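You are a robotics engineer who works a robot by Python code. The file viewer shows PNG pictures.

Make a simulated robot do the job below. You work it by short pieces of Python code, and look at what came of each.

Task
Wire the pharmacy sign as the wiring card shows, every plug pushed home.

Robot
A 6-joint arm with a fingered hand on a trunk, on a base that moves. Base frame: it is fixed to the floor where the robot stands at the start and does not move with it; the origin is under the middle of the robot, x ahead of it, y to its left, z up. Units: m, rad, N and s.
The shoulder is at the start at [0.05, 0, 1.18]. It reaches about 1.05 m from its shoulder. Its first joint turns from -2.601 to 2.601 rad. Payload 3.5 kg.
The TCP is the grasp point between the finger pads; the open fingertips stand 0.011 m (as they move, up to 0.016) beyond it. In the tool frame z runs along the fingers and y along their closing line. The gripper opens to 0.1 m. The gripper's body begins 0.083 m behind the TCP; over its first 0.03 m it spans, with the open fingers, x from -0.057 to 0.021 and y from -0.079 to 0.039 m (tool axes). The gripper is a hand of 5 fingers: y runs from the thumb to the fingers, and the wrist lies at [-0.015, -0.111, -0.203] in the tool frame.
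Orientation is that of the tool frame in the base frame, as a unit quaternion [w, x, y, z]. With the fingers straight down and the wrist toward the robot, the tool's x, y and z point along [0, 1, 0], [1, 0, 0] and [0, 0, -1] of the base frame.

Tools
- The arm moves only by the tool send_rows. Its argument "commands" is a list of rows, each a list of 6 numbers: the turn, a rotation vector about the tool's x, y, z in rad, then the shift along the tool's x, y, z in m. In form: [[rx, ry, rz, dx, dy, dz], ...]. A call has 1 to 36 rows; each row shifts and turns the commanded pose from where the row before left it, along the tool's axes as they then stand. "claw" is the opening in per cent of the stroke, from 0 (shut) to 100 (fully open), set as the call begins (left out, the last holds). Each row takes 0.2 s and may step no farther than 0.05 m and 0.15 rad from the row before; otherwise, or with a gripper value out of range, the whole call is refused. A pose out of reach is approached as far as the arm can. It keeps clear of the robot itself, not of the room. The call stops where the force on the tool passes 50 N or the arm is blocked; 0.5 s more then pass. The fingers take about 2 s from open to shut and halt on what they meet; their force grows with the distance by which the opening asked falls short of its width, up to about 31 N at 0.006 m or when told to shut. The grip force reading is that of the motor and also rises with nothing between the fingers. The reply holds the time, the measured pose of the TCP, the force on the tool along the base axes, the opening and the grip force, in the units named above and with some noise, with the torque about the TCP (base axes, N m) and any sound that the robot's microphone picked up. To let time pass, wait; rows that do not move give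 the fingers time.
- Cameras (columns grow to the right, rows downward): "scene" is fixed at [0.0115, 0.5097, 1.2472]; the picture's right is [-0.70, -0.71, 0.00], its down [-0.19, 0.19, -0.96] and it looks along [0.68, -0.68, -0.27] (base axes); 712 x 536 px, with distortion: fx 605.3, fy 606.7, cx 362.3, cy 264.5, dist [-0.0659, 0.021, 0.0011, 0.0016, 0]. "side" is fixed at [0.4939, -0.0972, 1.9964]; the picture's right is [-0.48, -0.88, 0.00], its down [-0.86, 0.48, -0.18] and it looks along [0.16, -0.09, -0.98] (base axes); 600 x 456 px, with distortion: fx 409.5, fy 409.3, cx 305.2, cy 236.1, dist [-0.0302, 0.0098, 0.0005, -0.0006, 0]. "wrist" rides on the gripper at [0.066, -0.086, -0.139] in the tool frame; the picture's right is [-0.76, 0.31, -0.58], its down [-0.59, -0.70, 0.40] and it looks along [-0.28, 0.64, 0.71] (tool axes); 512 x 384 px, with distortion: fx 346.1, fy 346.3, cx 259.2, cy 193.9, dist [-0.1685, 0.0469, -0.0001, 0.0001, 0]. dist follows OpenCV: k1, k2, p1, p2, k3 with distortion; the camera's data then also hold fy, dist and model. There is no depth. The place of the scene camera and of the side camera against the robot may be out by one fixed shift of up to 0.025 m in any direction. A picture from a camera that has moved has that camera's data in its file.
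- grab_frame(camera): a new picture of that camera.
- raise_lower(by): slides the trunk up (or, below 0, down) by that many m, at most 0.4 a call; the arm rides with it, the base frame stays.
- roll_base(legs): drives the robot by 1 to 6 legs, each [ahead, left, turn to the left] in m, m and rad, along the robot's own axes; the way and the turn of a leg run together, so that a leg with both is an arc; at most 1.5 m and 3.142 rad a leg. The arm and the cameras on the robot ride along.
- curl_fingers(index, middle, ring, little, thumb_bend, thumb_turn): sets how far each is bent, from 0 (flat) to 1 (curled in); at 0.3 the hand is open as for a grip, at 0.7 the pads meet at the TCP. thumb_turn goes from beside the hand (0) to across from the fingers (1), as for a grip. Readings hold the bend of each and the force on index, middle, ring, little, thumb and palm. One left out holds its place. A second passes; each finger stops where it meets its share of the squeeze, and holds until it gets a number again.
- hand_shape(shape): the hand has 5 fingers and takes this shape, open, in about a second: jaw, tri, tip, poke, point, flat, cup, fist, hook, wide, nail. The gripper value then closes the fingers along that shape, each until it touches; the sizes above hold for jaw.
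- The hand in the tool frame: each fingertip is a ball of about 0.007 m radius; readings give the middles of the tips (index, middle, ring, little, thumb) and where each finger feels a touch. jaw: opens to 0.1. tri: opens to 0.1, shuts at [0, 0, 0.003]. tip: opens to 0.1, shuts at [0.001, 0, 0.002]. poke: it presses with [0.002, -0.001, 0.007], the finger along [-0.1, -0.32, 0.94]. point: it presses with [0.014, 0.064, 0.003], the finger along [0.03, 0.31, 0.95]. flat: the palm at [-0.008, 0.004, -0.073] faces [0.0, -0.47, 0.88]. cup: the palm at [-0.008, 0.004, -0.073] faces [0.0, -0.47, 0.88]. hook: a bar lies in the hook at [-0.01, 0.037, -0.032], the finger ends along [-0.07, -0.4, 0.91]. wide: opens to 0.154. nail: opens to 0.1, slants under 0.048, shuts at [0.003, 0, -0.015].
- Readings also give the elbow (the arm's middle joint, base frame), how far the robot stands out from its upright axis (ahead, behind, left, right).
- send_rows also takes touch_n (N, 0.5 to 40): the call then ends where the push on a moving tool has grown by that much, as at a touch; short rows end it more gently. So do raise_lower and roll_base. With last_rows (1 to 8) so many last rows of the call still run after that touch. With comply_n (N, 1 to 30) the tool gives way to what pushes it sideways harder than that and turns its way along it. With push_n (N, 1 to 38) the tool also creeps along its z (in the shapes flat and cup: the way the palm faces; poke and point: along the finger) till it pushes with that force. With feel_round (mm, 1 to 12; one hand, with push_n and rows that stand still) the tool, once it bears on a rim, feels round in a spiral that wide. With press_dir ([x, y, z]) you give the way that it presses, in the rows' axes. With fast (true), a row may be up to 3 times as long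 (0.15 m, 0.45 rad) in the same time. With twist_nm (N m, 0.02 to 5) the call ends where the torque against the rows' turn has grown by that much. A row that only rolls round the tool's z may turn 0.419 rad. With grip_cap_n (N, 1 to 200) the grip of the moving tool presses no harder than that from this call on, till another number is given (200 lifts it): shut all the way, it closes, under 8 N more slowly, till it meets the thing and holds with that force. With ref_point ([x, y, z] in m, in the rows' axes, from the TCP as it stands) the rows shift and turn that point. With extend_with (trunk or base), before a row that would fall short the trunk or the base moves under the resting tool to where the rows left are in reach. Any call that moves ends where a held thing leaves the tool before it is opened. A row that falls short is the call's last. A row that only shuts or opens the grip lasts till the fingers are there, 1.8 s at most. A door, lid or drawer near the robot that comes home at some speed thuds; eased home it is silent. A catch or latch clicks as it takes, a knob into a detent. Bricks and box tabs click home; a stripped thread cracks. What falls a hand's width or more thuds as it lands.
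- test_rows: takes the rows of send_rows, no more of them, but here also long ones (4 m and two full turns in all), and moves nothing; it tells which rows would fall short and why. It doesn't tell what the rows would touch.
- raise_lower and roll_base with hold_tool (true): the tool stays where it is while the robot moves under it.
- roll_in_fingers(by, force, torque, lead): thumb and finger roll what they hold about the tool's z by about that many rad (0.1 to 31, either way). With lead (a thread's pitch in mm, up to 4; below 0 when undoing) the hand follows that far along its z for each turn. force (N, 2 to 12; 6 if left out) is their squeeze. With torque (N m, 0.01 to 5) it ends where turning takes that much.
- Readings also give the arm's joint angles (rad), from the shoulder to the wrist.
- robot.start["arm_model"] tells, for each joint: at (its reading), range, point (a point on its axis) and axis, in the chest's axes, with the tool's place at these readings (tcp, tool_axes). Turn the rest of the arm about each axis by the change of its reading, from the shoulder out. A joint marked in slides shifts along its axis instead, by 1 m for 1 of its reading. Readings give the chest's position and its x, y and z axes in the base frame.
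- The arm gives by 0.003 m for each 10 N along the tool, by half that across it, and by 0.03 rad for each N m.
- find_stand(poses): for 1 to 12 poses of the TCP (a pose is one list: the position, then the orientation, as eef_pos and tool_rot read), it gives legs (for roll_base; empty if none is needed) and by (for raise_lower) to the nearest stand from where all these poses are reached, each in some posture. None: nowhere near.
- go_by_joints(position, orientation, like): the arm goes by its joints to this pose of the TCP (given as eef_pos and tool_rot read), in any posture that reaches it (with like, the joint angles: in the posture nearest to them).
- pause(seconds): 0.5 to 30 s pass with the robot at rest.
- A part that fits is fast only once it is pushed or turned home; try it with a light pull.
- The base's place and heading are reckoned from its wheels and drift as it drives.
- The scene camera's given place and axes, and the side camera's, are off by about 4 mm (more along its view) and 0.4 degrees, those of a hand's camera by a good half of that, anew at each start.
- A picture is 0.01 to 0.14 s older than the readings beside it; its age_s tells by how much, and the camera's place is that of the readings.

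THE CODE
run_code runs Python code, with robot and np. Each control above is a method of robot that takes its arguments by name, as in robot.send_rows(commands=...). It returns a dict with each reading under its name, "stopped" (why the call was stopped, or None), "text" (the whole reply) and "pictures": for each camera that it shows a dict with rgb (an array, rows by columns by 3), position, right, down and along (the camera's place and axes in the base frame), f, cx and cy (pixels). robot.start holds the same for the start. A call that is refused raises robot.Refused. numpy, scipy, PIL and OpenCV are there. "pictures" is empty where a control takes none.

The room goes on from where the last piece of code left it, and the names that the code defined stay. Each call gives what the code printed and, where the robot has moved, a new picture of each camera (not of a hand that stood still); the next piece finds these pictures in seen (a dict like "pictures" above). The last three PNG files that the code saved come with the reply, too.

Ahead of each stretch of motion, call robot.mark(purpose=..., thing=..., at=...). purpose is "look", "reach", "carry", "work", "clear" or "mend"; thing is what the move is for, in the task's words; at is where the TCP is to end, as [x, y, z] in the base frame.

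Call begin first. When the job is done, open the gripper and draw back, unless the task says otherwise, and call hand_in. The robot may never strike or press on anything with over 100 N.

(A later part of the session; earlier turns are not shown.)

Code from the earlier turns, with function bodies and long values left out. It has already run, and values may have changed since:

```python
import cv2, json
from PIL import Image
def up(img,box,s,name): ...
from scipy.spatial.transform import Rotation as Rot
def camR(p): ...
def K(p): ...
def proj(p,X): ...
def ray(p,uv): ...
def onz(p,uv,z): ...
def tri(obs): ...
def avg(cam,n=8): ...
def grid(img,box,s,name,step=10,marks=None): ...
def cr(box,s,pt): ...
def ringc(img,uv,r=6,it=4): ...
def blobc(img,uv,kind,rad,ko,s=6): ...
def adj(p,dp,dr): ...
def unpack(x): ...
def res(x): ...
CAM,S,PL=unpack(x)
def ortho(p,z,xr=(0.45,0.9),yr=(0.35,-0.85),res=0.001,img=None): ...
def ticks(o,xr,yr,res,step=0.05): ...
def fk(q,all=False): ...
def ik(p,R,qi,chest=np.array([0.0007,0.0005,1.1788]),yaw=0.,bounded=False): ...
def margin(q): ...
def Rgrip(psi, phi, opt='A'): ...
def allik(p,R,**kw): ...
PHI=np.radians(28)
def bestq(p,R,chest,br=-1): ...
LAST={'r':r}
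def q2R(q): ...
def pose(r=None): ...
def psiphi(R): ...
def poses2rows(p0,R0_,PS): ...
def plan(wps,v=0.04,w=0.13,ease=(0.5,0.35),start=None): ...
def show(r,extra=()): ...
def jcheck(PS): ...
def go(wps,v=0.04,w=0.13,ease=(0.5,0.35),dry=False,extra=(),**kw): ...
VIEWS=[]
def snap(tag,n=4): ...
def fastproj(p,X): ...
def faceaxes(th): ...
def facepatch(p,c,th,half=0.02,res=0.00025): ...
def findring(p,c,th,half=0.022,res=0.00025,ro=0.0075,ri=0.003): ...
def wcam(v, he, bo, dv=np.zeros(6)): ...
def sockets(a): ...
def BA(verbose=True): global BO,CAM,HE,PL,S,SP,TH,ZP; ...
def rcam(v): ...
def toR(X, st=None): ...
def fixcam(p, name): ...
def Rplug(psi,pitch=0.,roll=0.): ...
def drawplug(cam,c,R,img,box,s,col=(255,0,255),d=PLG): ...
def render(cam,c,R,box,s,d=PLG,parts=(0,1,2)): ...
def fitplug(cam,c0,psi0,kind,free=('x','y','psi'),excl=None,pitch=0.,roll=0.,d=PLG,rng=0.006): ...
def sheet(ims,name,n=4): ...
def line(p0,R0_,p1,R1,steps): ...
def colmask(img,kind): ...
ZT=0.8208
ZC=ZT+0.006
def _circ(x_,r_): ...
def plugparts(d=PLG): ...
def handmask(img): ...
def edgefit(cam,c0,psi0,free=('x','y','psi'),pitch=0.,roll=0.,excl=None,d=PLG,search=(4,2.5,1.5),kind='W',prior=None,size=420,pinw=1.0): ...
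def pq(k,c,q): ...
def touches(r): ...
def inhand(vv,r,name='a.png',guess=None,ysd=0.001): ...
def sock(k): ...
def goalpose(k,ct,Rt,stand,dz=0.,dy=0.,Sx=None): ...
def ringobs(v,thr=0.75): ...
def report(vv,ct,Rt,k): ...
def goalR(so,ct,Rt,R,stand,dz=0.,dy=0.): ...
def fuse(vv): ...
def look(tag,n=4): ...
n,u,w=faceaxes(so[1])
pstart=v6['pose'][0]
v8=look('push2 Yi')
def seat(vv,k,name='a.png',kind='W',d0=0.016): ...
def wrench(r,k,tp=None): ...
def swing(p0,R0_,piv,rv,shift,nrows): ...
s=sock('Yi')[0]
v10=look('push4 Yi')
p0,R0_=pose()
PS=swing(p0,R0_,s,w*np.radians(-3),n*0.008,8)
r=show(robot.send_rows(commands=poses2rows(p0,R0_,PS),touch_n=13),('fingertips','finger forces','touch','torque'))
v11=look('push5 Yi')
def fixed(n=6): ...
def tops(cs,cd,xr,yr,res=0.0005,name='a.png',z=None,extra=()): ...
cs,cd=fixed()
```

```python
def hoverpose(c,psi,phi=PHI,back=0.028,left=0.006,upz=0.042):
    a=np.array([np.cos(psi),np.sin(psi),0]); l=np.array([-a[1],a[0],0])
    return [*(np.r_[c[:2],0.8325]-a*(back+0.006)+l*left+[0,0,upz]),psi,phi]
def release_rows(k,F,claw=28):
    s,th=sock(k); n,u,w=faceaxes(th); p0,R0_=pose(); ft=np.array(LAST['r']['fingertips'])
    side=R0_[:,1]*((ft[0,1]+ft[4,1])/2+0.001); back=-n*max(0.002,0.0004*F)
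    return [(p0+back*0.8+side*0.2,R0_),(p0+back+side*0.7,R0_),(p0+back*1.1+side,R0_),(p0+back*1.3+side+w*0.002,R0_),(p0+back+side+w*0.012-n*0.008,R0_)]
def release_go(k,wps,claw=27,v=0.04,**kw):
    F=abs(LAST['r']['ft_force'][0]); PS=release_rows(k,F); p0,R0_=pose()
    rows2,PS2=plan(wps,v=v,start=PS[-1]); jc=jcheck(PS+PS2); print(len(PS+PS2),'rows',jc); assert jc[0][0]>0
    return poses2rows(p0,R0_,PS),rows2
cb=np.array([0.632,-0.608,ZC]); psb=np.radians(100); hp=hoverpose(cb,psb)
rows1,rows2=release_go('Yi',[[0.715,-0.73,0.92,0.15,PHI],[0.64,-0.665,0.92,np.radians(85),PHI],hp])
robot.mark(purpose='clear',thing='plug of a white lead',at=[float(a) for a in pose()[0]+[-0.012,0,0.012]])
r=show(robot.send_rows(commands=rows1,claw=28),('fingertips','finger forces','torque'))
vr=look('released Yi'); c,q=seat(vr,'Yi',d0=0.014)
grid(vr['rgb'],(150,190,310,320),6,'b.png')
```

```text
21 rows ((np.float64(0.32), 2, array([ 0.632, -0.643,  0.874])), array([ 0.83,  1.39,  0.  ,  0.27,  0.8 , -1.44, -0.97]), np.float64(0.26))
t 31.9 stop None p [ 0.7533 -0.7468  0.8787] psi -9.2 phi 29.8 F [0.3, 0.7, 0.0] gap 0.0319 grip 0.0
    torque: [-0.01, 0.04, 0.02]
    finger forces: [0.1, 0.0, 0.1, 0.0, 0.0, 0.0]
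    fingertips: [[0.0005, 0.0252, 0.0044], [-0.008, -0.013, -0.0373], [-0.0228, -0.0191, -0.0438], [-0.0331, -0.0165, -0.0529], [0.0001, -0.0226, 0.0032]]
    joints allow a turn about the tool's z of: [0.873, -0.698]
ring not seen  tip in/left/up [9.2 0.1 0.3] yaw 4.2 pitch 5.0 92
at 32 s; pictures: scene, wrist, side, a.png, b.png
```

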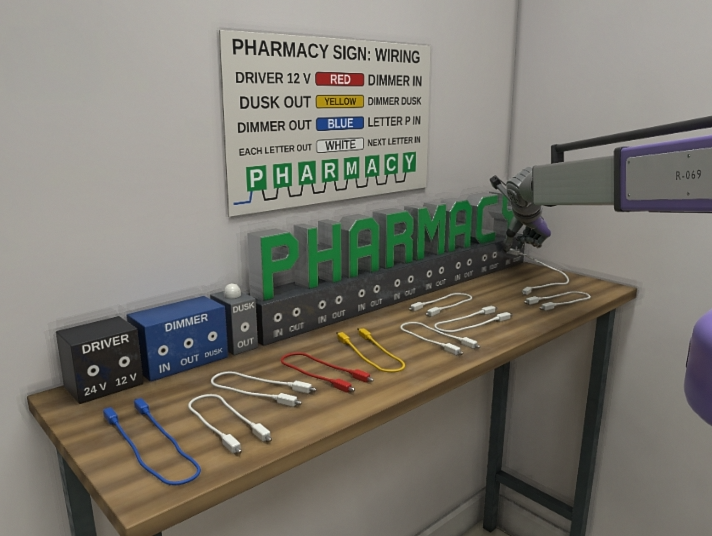

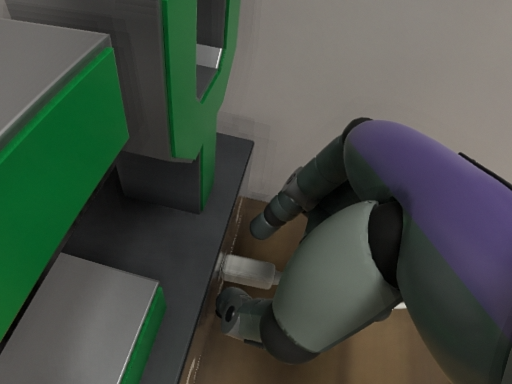

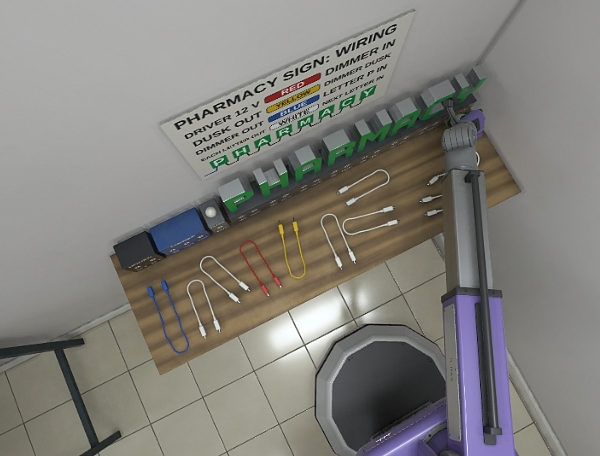

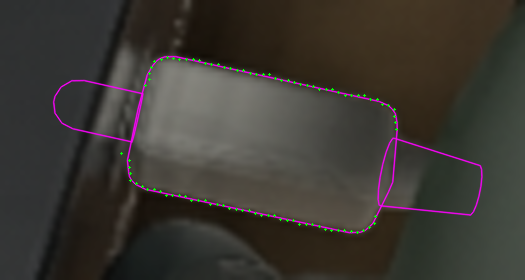

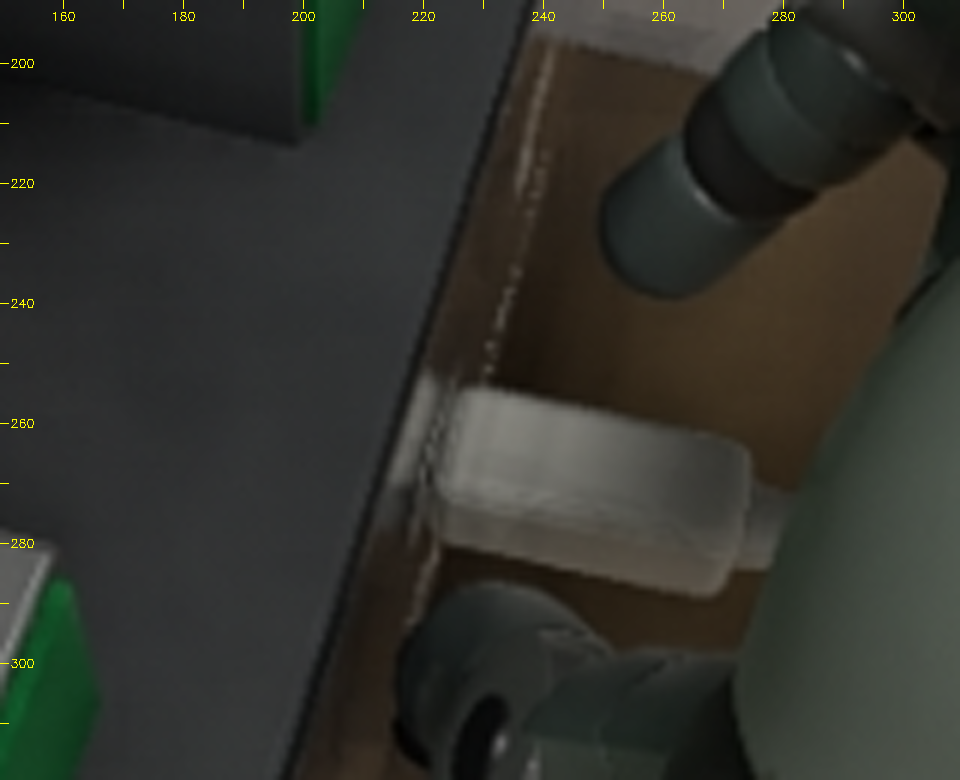

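```python
robot.mark(purpose='reach',thing='second plug of the white lead',at=[0.632,-0.612,0.8325])
r=go([[0.72,-0.735,0.915,0.1,PHI],[0.64,-0.665,0.92,np.radians(85),PHI],hp],claw=26,extra=('fingertips','torque'))
vh=look('hover W6b')
def tablefit(vv,c0,psi0,kind='W',name='a.png',full=True,span=0.006):
    cam=rcam(vv); ex=handmask(vv['rgb']); best=None; a=np.array([np.cos(psi0),np.sin(psi0),0]); l=np.array([-a[1],a[0],0])
    c1,q1,_=fitplug(cam,np.r_[c0[:2],c0[2]],psi0,kind,excl=ex,rng=span)
    for cc,pp in ((c1,q1['psi']),(np.array(c0),psi0)):
        try:
            c,q,im=edgefit(cam,cc,pp,free=('x','y','psi'),excl=ex,search=(5,3),kind=kind)
            c,q,im=edgefit(cam,c,q['psi'],free=('x','y','z','psi','pitch','roll'),excl=ex,search=(3,2,1.5),kind=kind,size=600,
                prior=lambda c,R,q:np.array([(c[2]-(ZT+0.006*(abs(np.cos(q['roll']))+abs(np.sin(q['roll'])))+0.014*abs(np.sin(q['pitch']))-0.0005))/0.0005,q['pitch']/0.05,q['roll']/0.3]))
        except Exception as e: print(e); continue
        s=q['n']/(q['err']+0.15)
        if best is None or s>best[0]: best=(s,c,q,im)
    s,c,q,im=best; pq('table',c,q)
    if name: Image.fromarray(im).save(name)
    return c,q
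c,q=tablefit(vh,cb,psb)
```

```text
t 35.7 stop None p [ 0.6312 -0.6418  0.8751] psi 100.0 phi 27.9 F [0.1, -0.1, 0.0] gap 0.0236 grip 0.2
    torque: [-0.02, -0.04, 0.01]
    fingertips: [[-0.0003, 0.0204, 0.0038], [-0.0088, -0.012, -0.0319], [-0.0243, -0.0162, -0.041], [-0.0335, -0.0155, -0.0484], [0.0002, -0.0211, 0.003]]
    joints allow a turn about the tool's z of: [2.618, -0.175]
table [ 0.6301 -0.6087  0.8266] psi 100.5 pitch -0.8 roll -1.7 [28.0, 12.0, 9.2, 2.7, 2.6] 99 0.14
at 36 s; pictures: scene, wrist, side, a.png
```

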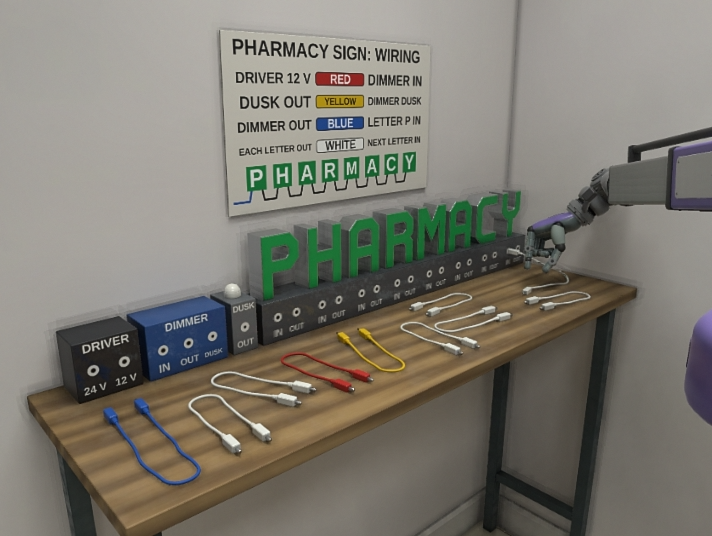

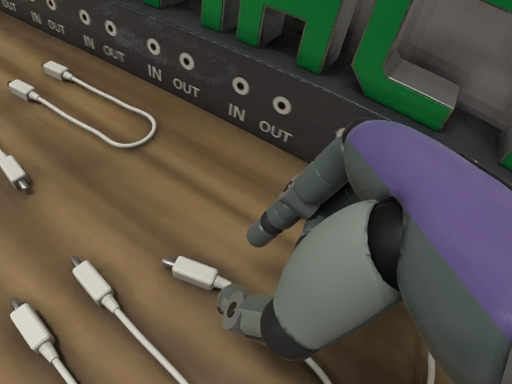

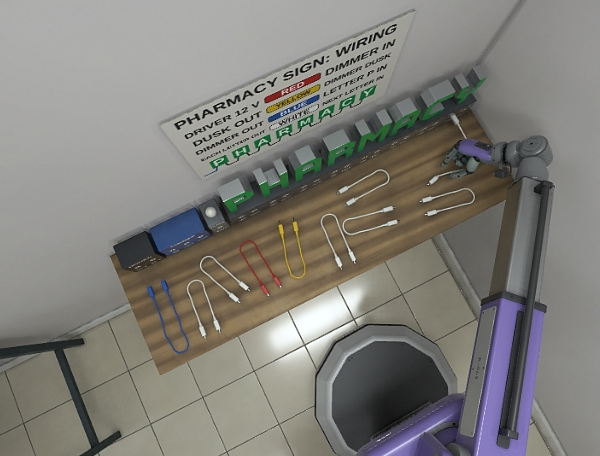

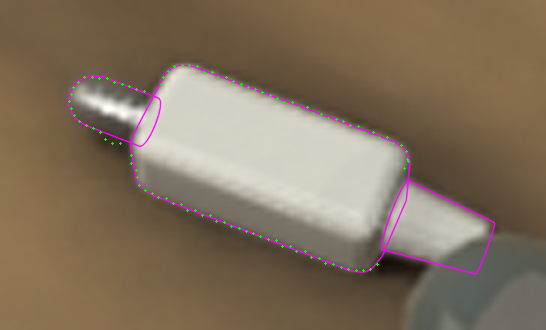

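```python
ZG=0.8320
def grasp(c,psi,thing,phi=PHI,rear=0.0035,zg=None,dl=0.0):
    Rg=Rgrip(psi,phi); a=np.array([np.cos(psi),np.sin(psi),0]); l=np.array([-a[1],a[0],0])
    t=c-a*rear-Rg@np.array([0.001,0.0015,0.0033])+l*dl; t[2]=zg or ZG
    p0=VIEWS[-1]['pose'][0]; R0_=pose()[1]
    rows,PS=plan([[*(t+[0,0,0.02]-a*0.003),psi,phi],[*t,psi,phi]],v=0.016,ease=(0.6,0.2),start=(p0,R0_))
    jc=jcheck(PS); assert jc[0][0]>-0.02,jc
    robot.mark(purpose='reach',thing=thing,at=[float(x_) for x_ in t])
    r=show(robot.send_rows(commands=rows),('finger forces','touch')); print('aimed',t)
    if max(r['finger forces'])>8 or abs(r['ft_force'][2])>8: print('unexpected touch'); return r
    r=show(robot.send_rows(commands=[[0]*6],claw=0),('fingertips','finger forces','touch'))
    return r
r=grasp(c,q['psi'],'second plug of the white lead')
vg=look('closed W6b'); ct,Rt,im=inhand(vg,r)
```

```text
t 36.9 stop None p [ 0.6292 -0.6146  0.8322] psi 100.5 phi 27.9 F [-0.3, -0.6, 1.6] gap 0.0237 grip 0.2
    finger forces: [0.0, 0.0, 0.0, 0.0, 1.7, 0.1]
    touch: [-, -, -, -, [-0.0051, -0.0218, 0.0125]]
    joints allow a turn about the tool's z of: [2.618, -0.175]
aimed [ 0.6297 -0.6148  0.832 ]
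t 39.1 stop None p [ 0.6293 -0.6147  0.8315] psi 100.3 phi 27.9 F [-0.4, 0.1, -0.6] gap 0.0104 grip 24.5
    mean force: [-0.51, -0.19, 1.34]
    finger forces: [19.9, 0.0, 0.0, 0.0, 20.0, 0.0]
    fingertips: [[0.0015, 0.0148, 0.003], [-0.0093, -0.0125, -0.0359], [-0.0239, -0.0182, -0.0478], [-0.0313, -0.0172, -0.0564], [0.0008, -0.0051, 0.0022]]
    touch: [[0.0015, 0.012, 0.003], -, -, -, [0.0018, 0.0004, 0.0023]]
    joints allow a turn about the tool's z of: [2.618, -0.175]
held [ 0.6337 -0.6089  0.8257] psi 105.5 pitch 1.2 roll 3.5 [28.0, 12.0, 9.2, 2.7, 2.6] 72 0.06
{'x': 0.49, 'y': 0.19, 'z': 0.82, 'psi': 1.75, 'pitch': 2.84, 'roll': 2.54} rel yaw 5.2 pinch in plug [-1.6 -0.9  4.9]
at 39 s; pictures: scene, wrist, side, a.png
```

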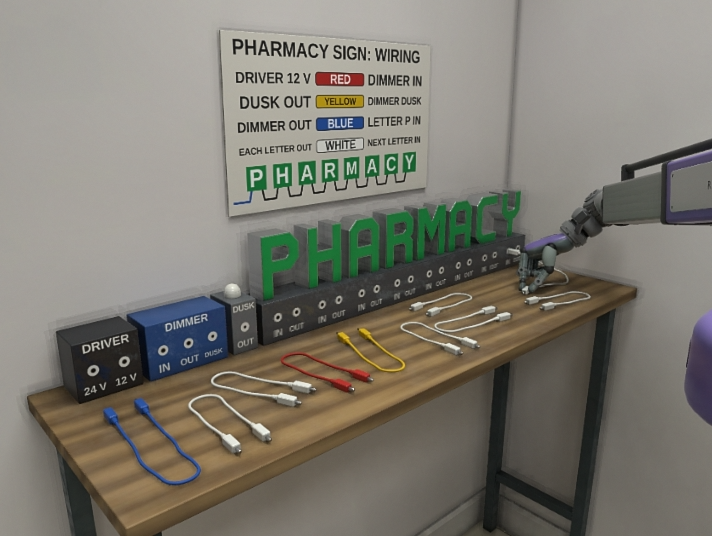

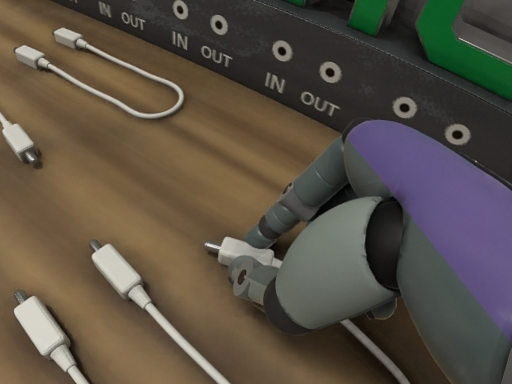

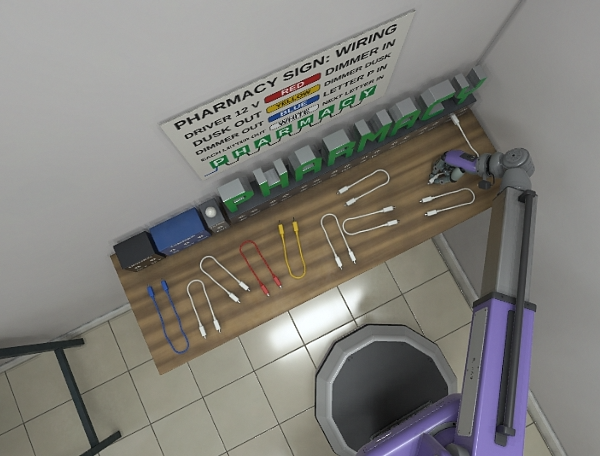

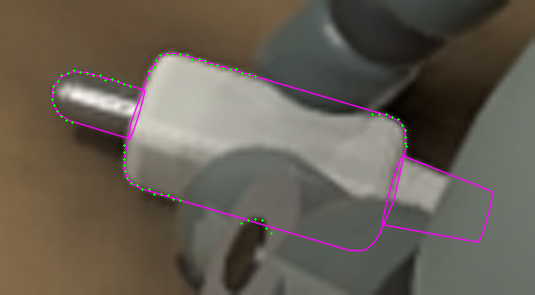

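```python
for uv in ((535.5,247.3),(541.5,248.3)):
    d=ray(cs,uv)[0]
    for yy in (-0.756,-0.776):
        X=cs['position']+d*(yy-cs['position'][1])/d[1]; print(X-v8['pose'][0], v8['pose'][1].T@(X-v8['pose'][0]))
def carry(k,ct,Rt,thing,via=None,stand=0.011,lift=0.03,v=0.03,yaw0=-1.0):
    so=sock(k); pg,psg,phg=goalpose(k,ct,Rt,stand); ps,ph=psiphi(pose()[1]); phg=0.5*(phg+ph); psg+=np.radians(yaw0)
    pg=goalR(so,ct,Rt,Rgrip(psg,phg),stand); n,u,w=faceaxes(so[1]); p0=pose()[0]
    wps=[[*(p0+[0,0,lift]),ps,ph]]+(via or [])+[[*(pg-n*0.035+w*0.008),psg+0.12*(ps-psg),phg],[*pg,psg,phg]]
    robot.mark(purpose='carry',thing=thing,at=[float(a) for a in pg])
    return go(wps,v=v,ease=(0.3,0.25),extra=('fingertips','finger forces','touch'))
r=carry('Co',ct,Rt,'second plug of the white lead',via=[[0.66,-0.635,0.885,np.radians(55),PHI]])
vp=look('pre Co'); print(vp['rings'].keys()); ct,Rt,im=inhand(vp,r,guess=(ct,Rt)); so=report(vp,ct,Rt,'Co')
grid(vp['rgb'],(150,180,310,320),6,'b.png')
```

```text
[-0.0478 -0.0099  0.0101] [-0.038   0.0081 -0.0312]
[-0.037  -0.0299  0.0045] [-0.0316  0.0285 -0.0218]
[-0.0636 -0.0099  0.0106] [-0.0518  0.0075 -0.039 ]
[-0.0531 -0.0299  0.0051] [-0.0456  0.0279 -0.0296]
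t 42.9 stop None p [ 0.7341 -0.6833  0.8703] psi -8.3 phi 27.5 F [0.5, 0.1, 0.7] gap 0.0099 grip 31.2
    finger forces: [27.3, 0.1, 0.0, 0.0, 27.4, 0.1]
    fingertips: [[0.0015, 0.0148, 0.003], [-0.0074, -0.0149, -0.049], [-0.022, -0.0205, -0.0544], [-0.0318, -0.0173, -0.0625], [0.0009, -0.0041, 0.002]]
    touch: [[0.001, 0.0118, 0.0031], -, -, -, [0.0009, -0.0004, 0.0023]]
    joints allow a turn about the tool's z of: [1.396, -0.698]
dict_keys(['Ci', 'Co'])
held [ 0.7373 -0.6882  0.8642] psi -6.4 pitch -0.8 roll 5.6 [28.0, 12.0, 9.2, 2.7, 2.6] 70 0.07
{'x': 0.15, 'y': 0.59, 'z': 0.93, 'psi': 1.99, 'pitch': 3.29, 'roll': 3.36} rel yaw 2.0 pinch in plug [-1.9 -0.4  4.1]
socket seen - model [-0.5 -0.   0. ]
tip - socket: ahead -9.8 left -1.1 up 0.3 mm; axis yaw -4.0 pitch -0.8
at 43 s; pictures: scene, wrist, side, a.png, b.png
```

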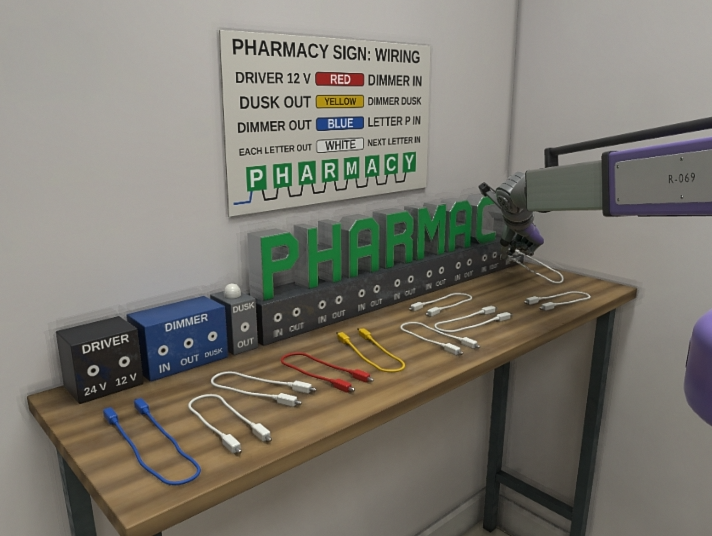

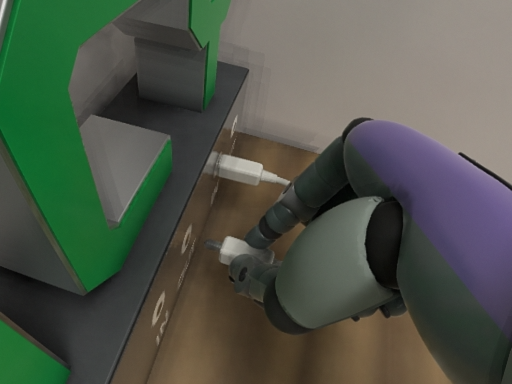

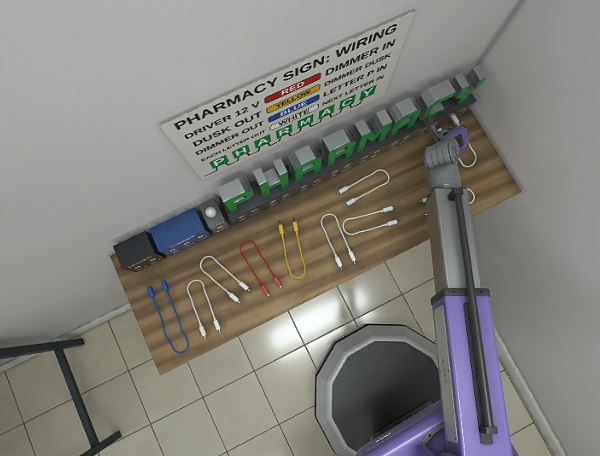

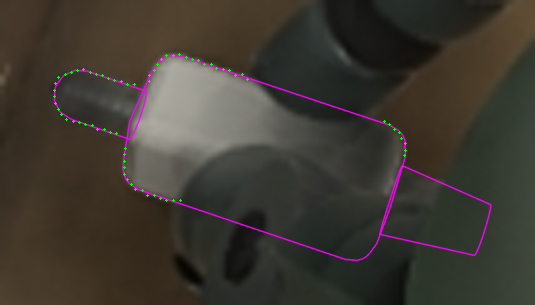

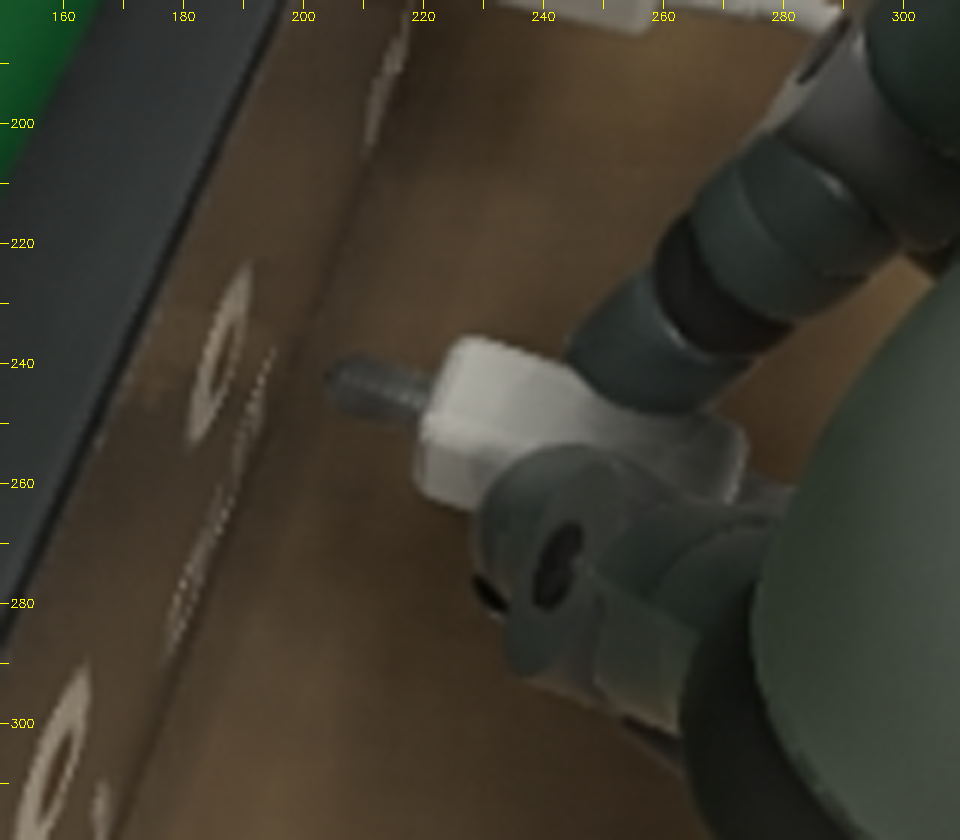

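```python
def insert(k,vv,ct,Rt,so,thing,yaw0=-1.5,sw=-4.5,over=0.008,down=0.0012,leftx=0.0005,touch=17,pitchw=0.5,dz=0.0,dy=0.0,step=0.0015):
    s,th=so; n,u,w=faceaxes(th); p0,R0_=vv['pose']; ax=R0_@Rt[:,0]
    yaw=np.arcsin(-ax@u); pit=np.arcsin(ax[2])
    R1=Rot.from_rotvec(w*(np.radians(yaw0)-yaw)).as_matrix()@Rot.from_rotvec(u*(-pit*pitchw)).as_matrix()@R0_
    p1=goalR(so,ct,Rt,R1,0.003,dz=dz,dy=dy); m=max(2,int(np.ceil(np.linalg.norm(p1-p0)/0.004)))
    al=((p1-p0)@n)*n; PS=[(p0+al*f+(p1-p0-al)*min(1,f*1.5),R0_@Rot.from_rotvec(min(1,f*1.5)*Rot.from_matrix(R0_.T@R1).as_rotvec()).as_matrix()) for f in np.arange(1,m+1)/m]
    tot=0.003+0.0092+over; N=int(np.ceil(tot/step))
    for d in np.arange(1,N+1)*tot/N:
        f=max(0,(d-0.006)/(tot-0.006)); D=Rot.from_rotvec(w*np.radians(sw)*f).as_matrix()
        pp=p1+n*d; piv=s+n*max(0,d-0.003-0.0092*f-0.003*(1-f))
        PS.append((piv+D@(pp-piv)-w*down*f-u*leftx*f,D@R1))
    robot.mark(purpose='work',thing=thing,at=[float(a) for a in p1+n*0.0122])
    r=show(robot.send_rows(commands=poses2rows(p0,R0_,PS),touch_n=touch),('fingertips','finger forces','touch')); wrench(r,k)
    return r
r=insert('Co',vp,ct,Rt,so,'second plug of the white lead')
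vs_=look('in Co'); c,q=seat(vs_,'Co'); grid(vs_['rgb'],(180,200,300,300),8,'b.png')
```

```text
t 46.4 stop None p [ 0.7558 -0.6835  0.8714] psi -10.4 phi 27.6 F [-11.3, 0.0, 4.4] gap 0.0102 grip 31.4
    finger forces: [29.2, 0.0, 0.0, 0.0, 28.0, 0.0]
    fingertips: [[0.0014, 0.0159, 0.0028], [-0.0074, -0.0149, -0.049], [-0.022, -0.0205, -0.0544], [-0.0318, -0.0173, -0.0625], [-0.0009, -0.0037, 0.002]]
    touch: [[-0.0002, 0.0127, 0.0021], -, -, -, [-0.0003, 0.0006, 0.0017]]
    joints allow a turn about the tool's z of: [1.047, -0.698]
    heard: snap
on tool: F(n,left,up) [-11.3  -0.5   4.4] M at mouth [ 0.03  -0.031  0.023]
ring not seen  tip in/left/up [ 9.  -0.8 -0.7] yaw -8.7 pitch -12.6 42
at 46 s; pictures: scene, wrist, side, a.png, b.png
```

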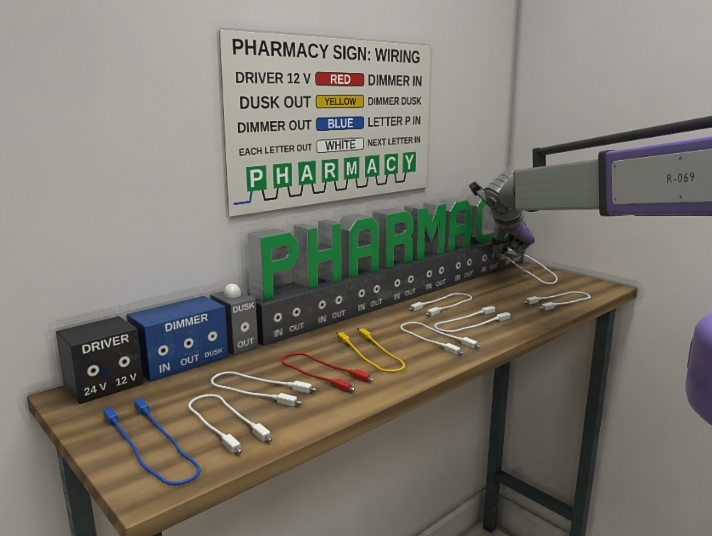

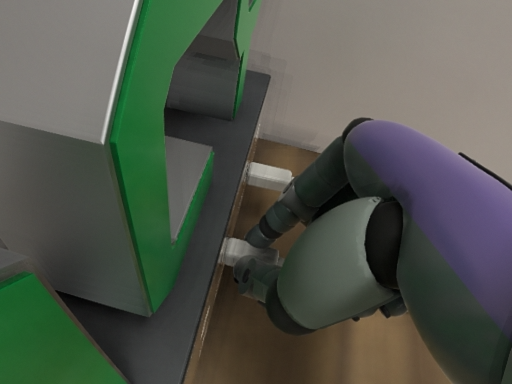

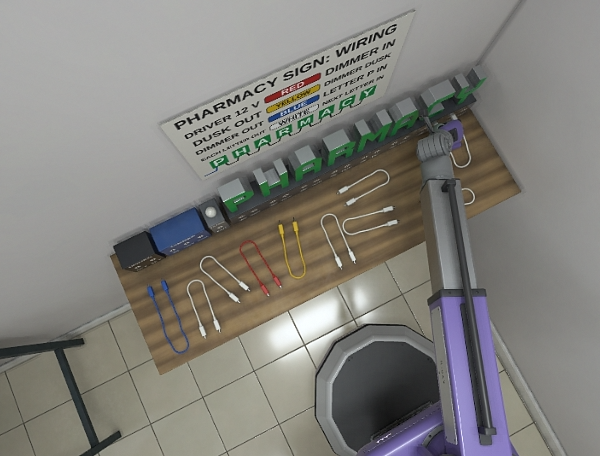

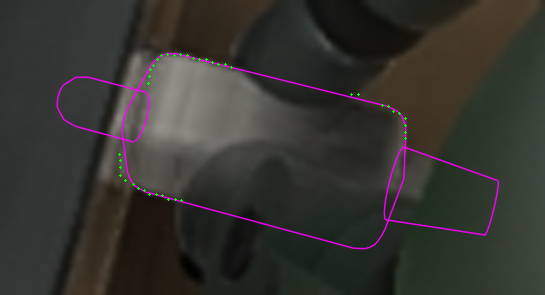

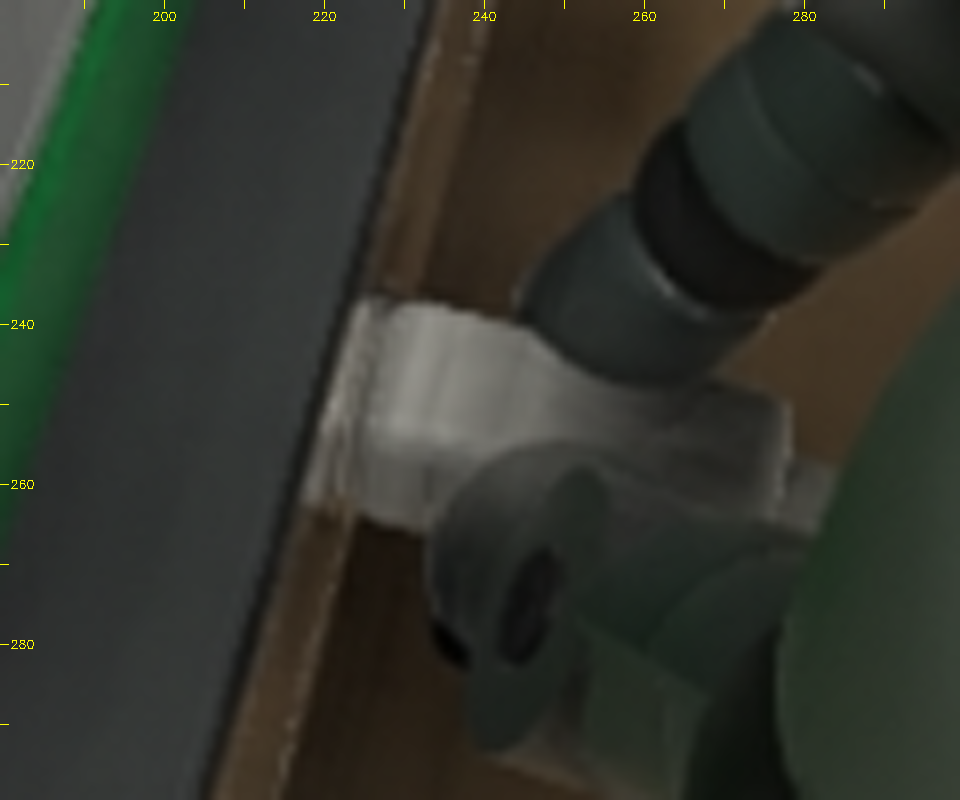

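```python
DONE=['Yi','Co']
def release(k,thing,claw=24):
    s,th=sock(k); n,u,w=faceaxes(th); p0,R0_=pose(); r_=LAST['r']; ft=np.array(r_['fingertips']); F=np.array(r_['ft_force'])
    side=u*(0.6*((ft[0,1]+ft[4,1])/2)+0.0005); back=-n*max(0.002,0.0004*abs(F[0]))+w*0.0002*F[2]
    PS=[(p0+back*0.8+side*0.2,R0_),(p0+back+side*0.7,R0_),(p0+back*1.1+side,R0_),(p0+back*1.3+side+w*0.004,R0_),(p0+back+side+w*0.016-n*0.008,R0_)]
    robot.mark(purpose='clear',thing=thing,at=[float(a) for a in PS[-1][0]])
    return show(robot.send_rows(commands=poses2rows(p0,R0_,PS),claw=claw),('finger forces',))
def reach(c,psi,thing,via=(),claw=25,zs=0.915,v=0.04,**kw):
    hp=hoverpose(c,psi,**kw); p0,R0_=pose(); ps,ph=psiphi(R0_); a=np.array([np.cos(ps),np.sin(ps),0])
    wps=[[*(np.r_[p0[:2],zs]-a*0.025),ps+0.1*(psi-ps),ph]]+list(via)+[[hp[0],hp[1],zs,psi-0.1*(psi-ps),hp[4]],hp]
    robot.mark(purpose='reach',thing=thing,at=[float(c[0]),float(c[1]),ZG])
    return go(wps,claw=claw,v=v)
r=release('Co','second plug of the white lead')
vr=look('rel Co'); grid(vr['rgb'],(150,140,330,320),5,'b.png')
c=np.r_[toR(PL['W7a'])[:2],ZC]; psi=np.radians(77)
r=reach(c,psi,'plug of the next white lead')
vh=look('hover W7a'); c,q=tablefit(vh,c,psi)
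```

```text
t 47.8 stop None p [ 0.7499 -0.6858  0.8841] psi -10.2 phi 27.6 F [-1.3, -0.4, 0.3] gap 0.0321 grip 0.1
    finger forces: [0.0, 0.0, 0.0, 0.0, 0.0, 0.0]
    joints allow a turn about the tool's z of: [1.222, -0.698]
t 51.1 stop None p [ 0.5764 -0.5922  0.8745] psi 77.2 phi 28.0 F [0.1, 0.6, -1.1] gap 0.0287 grip 0.0
    joints allow a turn about the tool's z of: [2.618, -0.524]
table [ 0.5898 -0.5597  0.8264] psi 77.1 pitch -0.4 roll -0.9 [28.0, 12.0, 9.2, 2.7, 2.6] 99 0.12
at 51 s; pictures: scene, wrist, side, b.png, a.png
```

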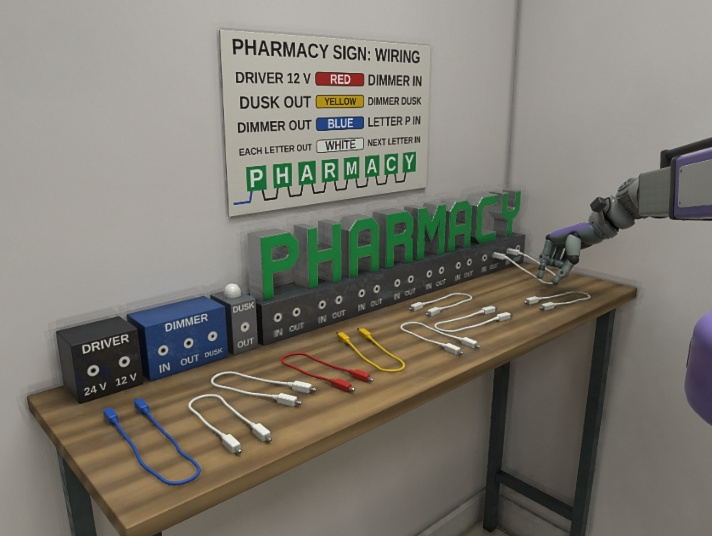

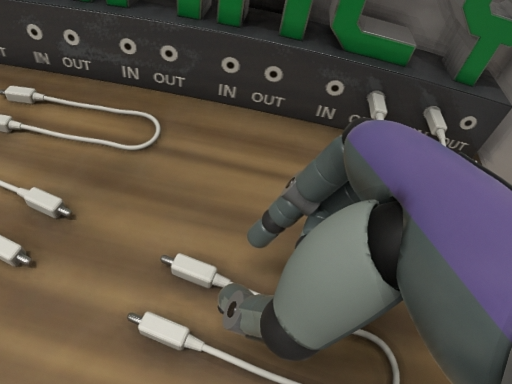

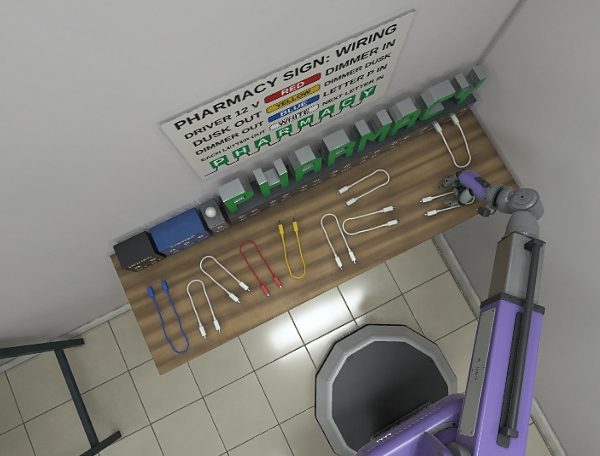

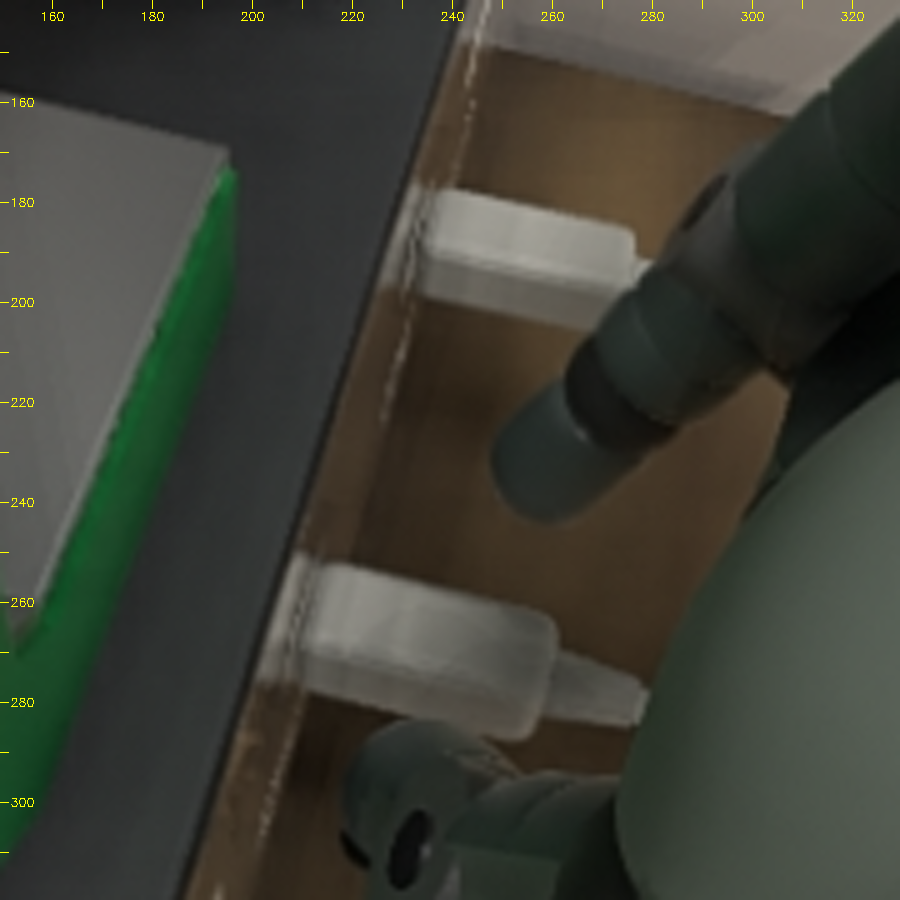

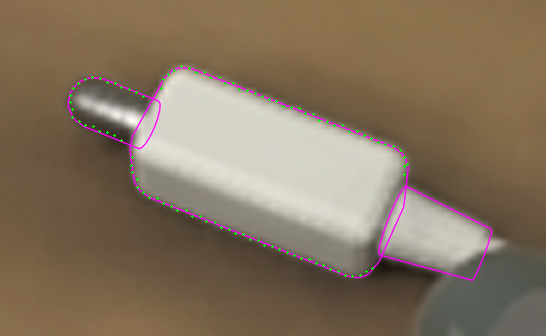

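```python
def held(r): return min(r['finger forces'][0],r['finger forces'][4])>6
def prelook(k,ct,Rt,name='a.png'):
    vp=look('pre '+k); ct,Rt,im=inhand(vp,LAST['r'],guess=(ct,Rt),name=None); so=report(vp,ct,Rt,k)
    box=np.array([150,180,310,320]); big=cv2.resize(vp['rgb'][180:320,150:310],None,fx=5,fy=5,interpolation=cv2.INTER_CUBIC).copy(); big=np.clip(big*1.3,0,255).astype(np.uint8)
    if k in vp['rings']: cv2.drawMarker(big,tuple(((vp['rings'][k]-box[:2]+.5)*5).astype(int).tolist()),(255,0,255),cv2.MARKER_CROSS,9,1)
    sheet([big,im],name,2); return vp,ct,Rt,so
T='plug of the next white lead'
r=grasp(c,q['psi'],T,rear=0.0045); assert held(r)
vg=look('closed'); ct,Rt,im=inhand(vg,r,name=None)
r=carry('Ci',ct,Rt,T,via=[[0.64,-0.60,0.885,np.radians(40),PHI]])
vp,ct,Rt,so=prelook('Ci',ct,Rt)
```

```text
t 52.5 stop None p [ 0.5882 -0.5673  0.8323] psi 77.1 phi 28.1 F [-0.6, -0.8, 0.4] gap 0.0287 grip 0.0
    finger forces: [0.0, 0.1, 0.0, 0.0, 0.1, 0.0]
    joints allow a turn about the tool's z of: [2.618, -0.698]
aimed [ 0.5868 -0.5661  0.832 ]
t 54.4 stop None p [ 0.5881 -0.5675  0.8324] psi 77.1 phi 28.1 F [0.3, -0.2, 0.8] gap 0.0148 grip 30.7
    mean force: [-0.13, -0.13, -0.07]
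    finger forces: [25.0, 0.0, 0.1, 0.0, 25.1, 0.0]
    fingertips: [[0.0015, 0.0141, 0.0033], [-0.0087, -0.0131, -0.0352], [-0.0234, -0.0186, -0.0478], [-0.0307, -0.0187, -0.0569], [0.0003, -0.0064, 0.0013]]
    touch: [[0.0007, 0.0097, 0.0031], -, -, -, [-0.0006, -0.002, 0.0004]]
    joints allow a turn about the tool's z of: [2.618, -0.698]
held [ 0.5922 -0.5613  0.8268] psi 81.6 pitch -1.0 roll 2.3 [28.0, 12.0, 9.2, 2.7, 2.6] 82 0.04
{'x': 0.48, 'y': 0.12, 'z': 0.8, 'psi': 1.06, 'pitch': 1.8, 'roll': 1.89} rel yaw 4.5 pinch in plug [-5.3 -0.7  4.5]
t 57.7 stop None p [ 0.7328 -0.645   0.8696] psi -8.2 phi 28.4 F [0.4, -0.1, -0.8] gap 0.0133 grip 30.7
    finger forces: [26.7, 0.0, 0.1, 0.0, 26.7, 0.0]
    fingertips: [[0.0015, 0.0141, 0.0033], [-0.0083, -0.0154, -0.0486], [-0.0232, -0.0189, -0.0542], [-0.0316, -0.0166, -0.064], [-0.0001, -0.0045, 0.0009]]
    touch: [[0.0012, 0.0107, 0.0036], -, -, -, [0.0006, -0.0009, 0.0012]]
    joints allow a turn about the tool's z of: [1.92, -0.698]
held [ 0.7383 -0.6487  0.8629] psi -2.6 pitch -0.3 roll 5.8 [28.0, 12.0, 9.2, 2.7, 2.6] 77 0.11
{'x': 0.14, 'y': 0.5, 'z': 0.81, 'psi': 1.79, 'pitch': 2.97, 'roll': 3.15} rel yaw 5.6 pinch in plug [-4.3 -0.6  5. ]
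socket seen - model [ 0.4 -0.4  0. ]
tip - socket: ahead -11.2 left 0.3 up -0.9 mm; axis yaw -0.2 pitch -0.3
at 58 s; pictures: scene, wrist, side, a.png
```

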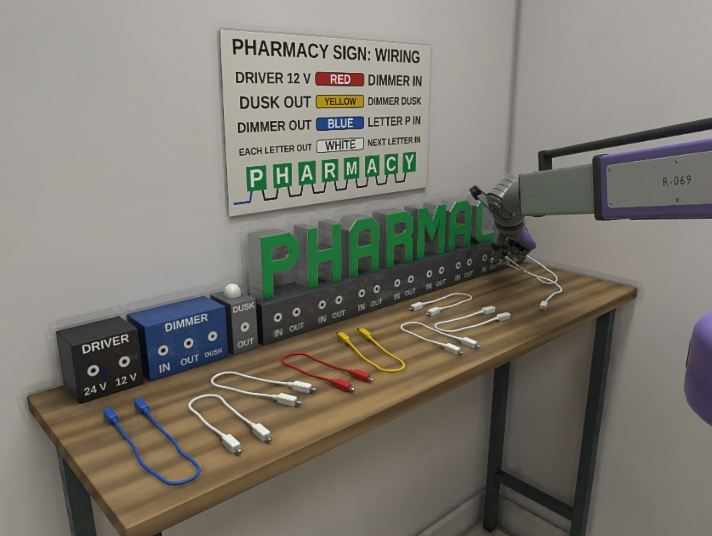

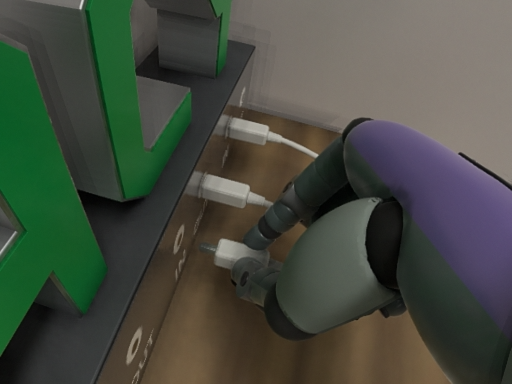

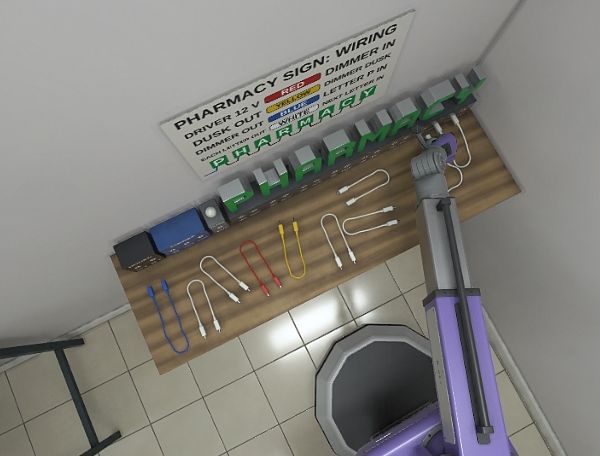

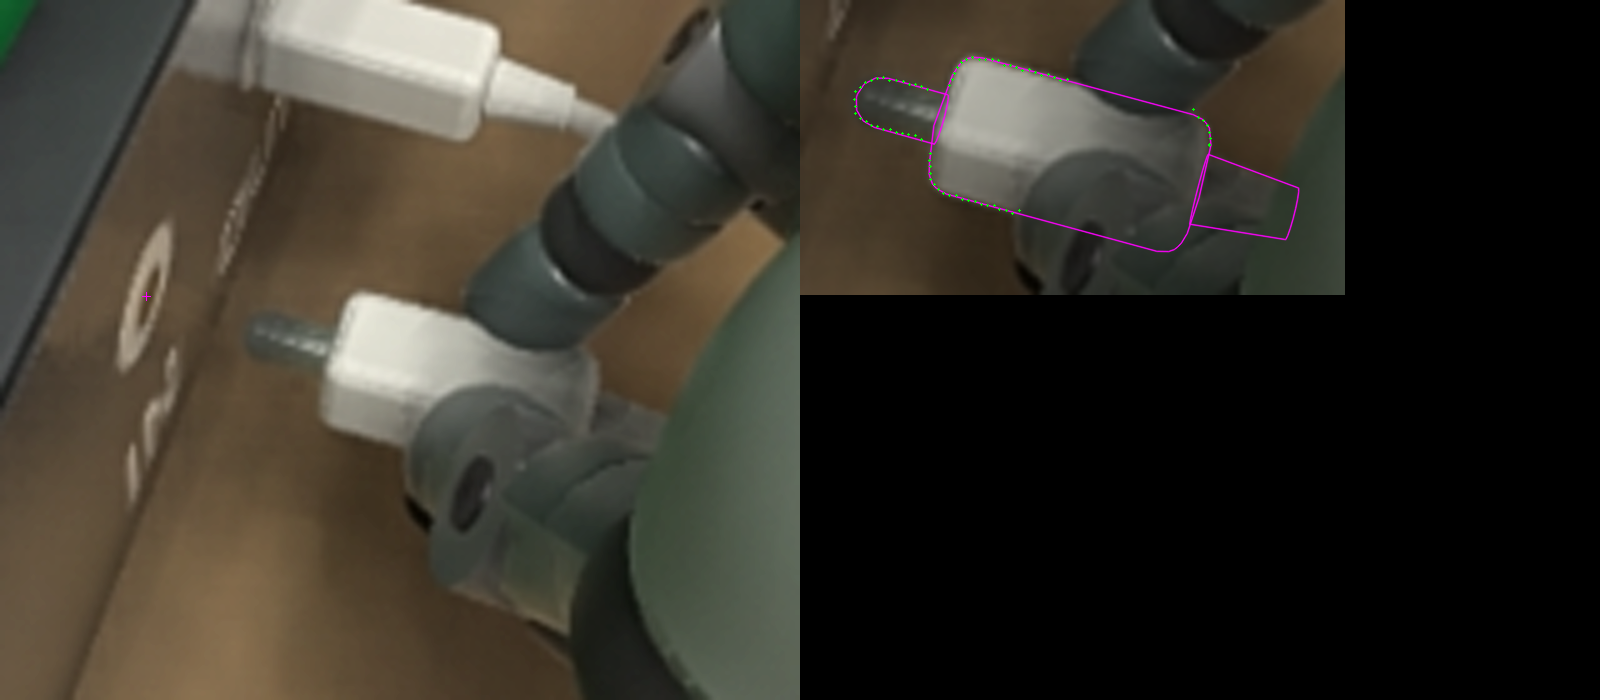

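```python
def snapped(r): return 'snap' in r['text']
r=insert('Ci',vp,ct,Rt,so,T,dz=-0.0003,sw=-4)
vs_=look('in Ci'); grid(vs_['rgb'],(180,200,300,300),6,'b.png')
cs,cd=fixed(); tops(cs,cd,(0.48,0.8),(-0.45,-0.78))
```

```text
t 61.7 stop None p [ 0.7567 -0.6439  0.8706] psi -13.7 phi 28.6 F [-12.0, -1.3, 2.4] gap 0.013 grip 31.0
    finger forces: [27.0, 0.0, 0.0, 0.1, 26.2, 0.0]
    fingertips: [[0.0006, 0.0157, 0.003], [-0.0083, -0.0154, -0.0486], [-0.0232, -0.0189, -0.0542], [-0.0316, -0.0166, -0.064], [-0.0011, -0.0048, 0.001]]
    touch: [[-0.0003, 0.0114, 0.0015], -, -, -, [-0.0018, -0.0007, 0.0012]]
    joints allow a turn about the tool's z of: [1.222, -0.873]
    heard: snap
on tool: F(n,left,up) [-11.9  -1.8   2.4] M at mouth [ 0.025 -0.026  0.044]
at 62 s; pictures: scene, wrist, side, b.png, a.png
```

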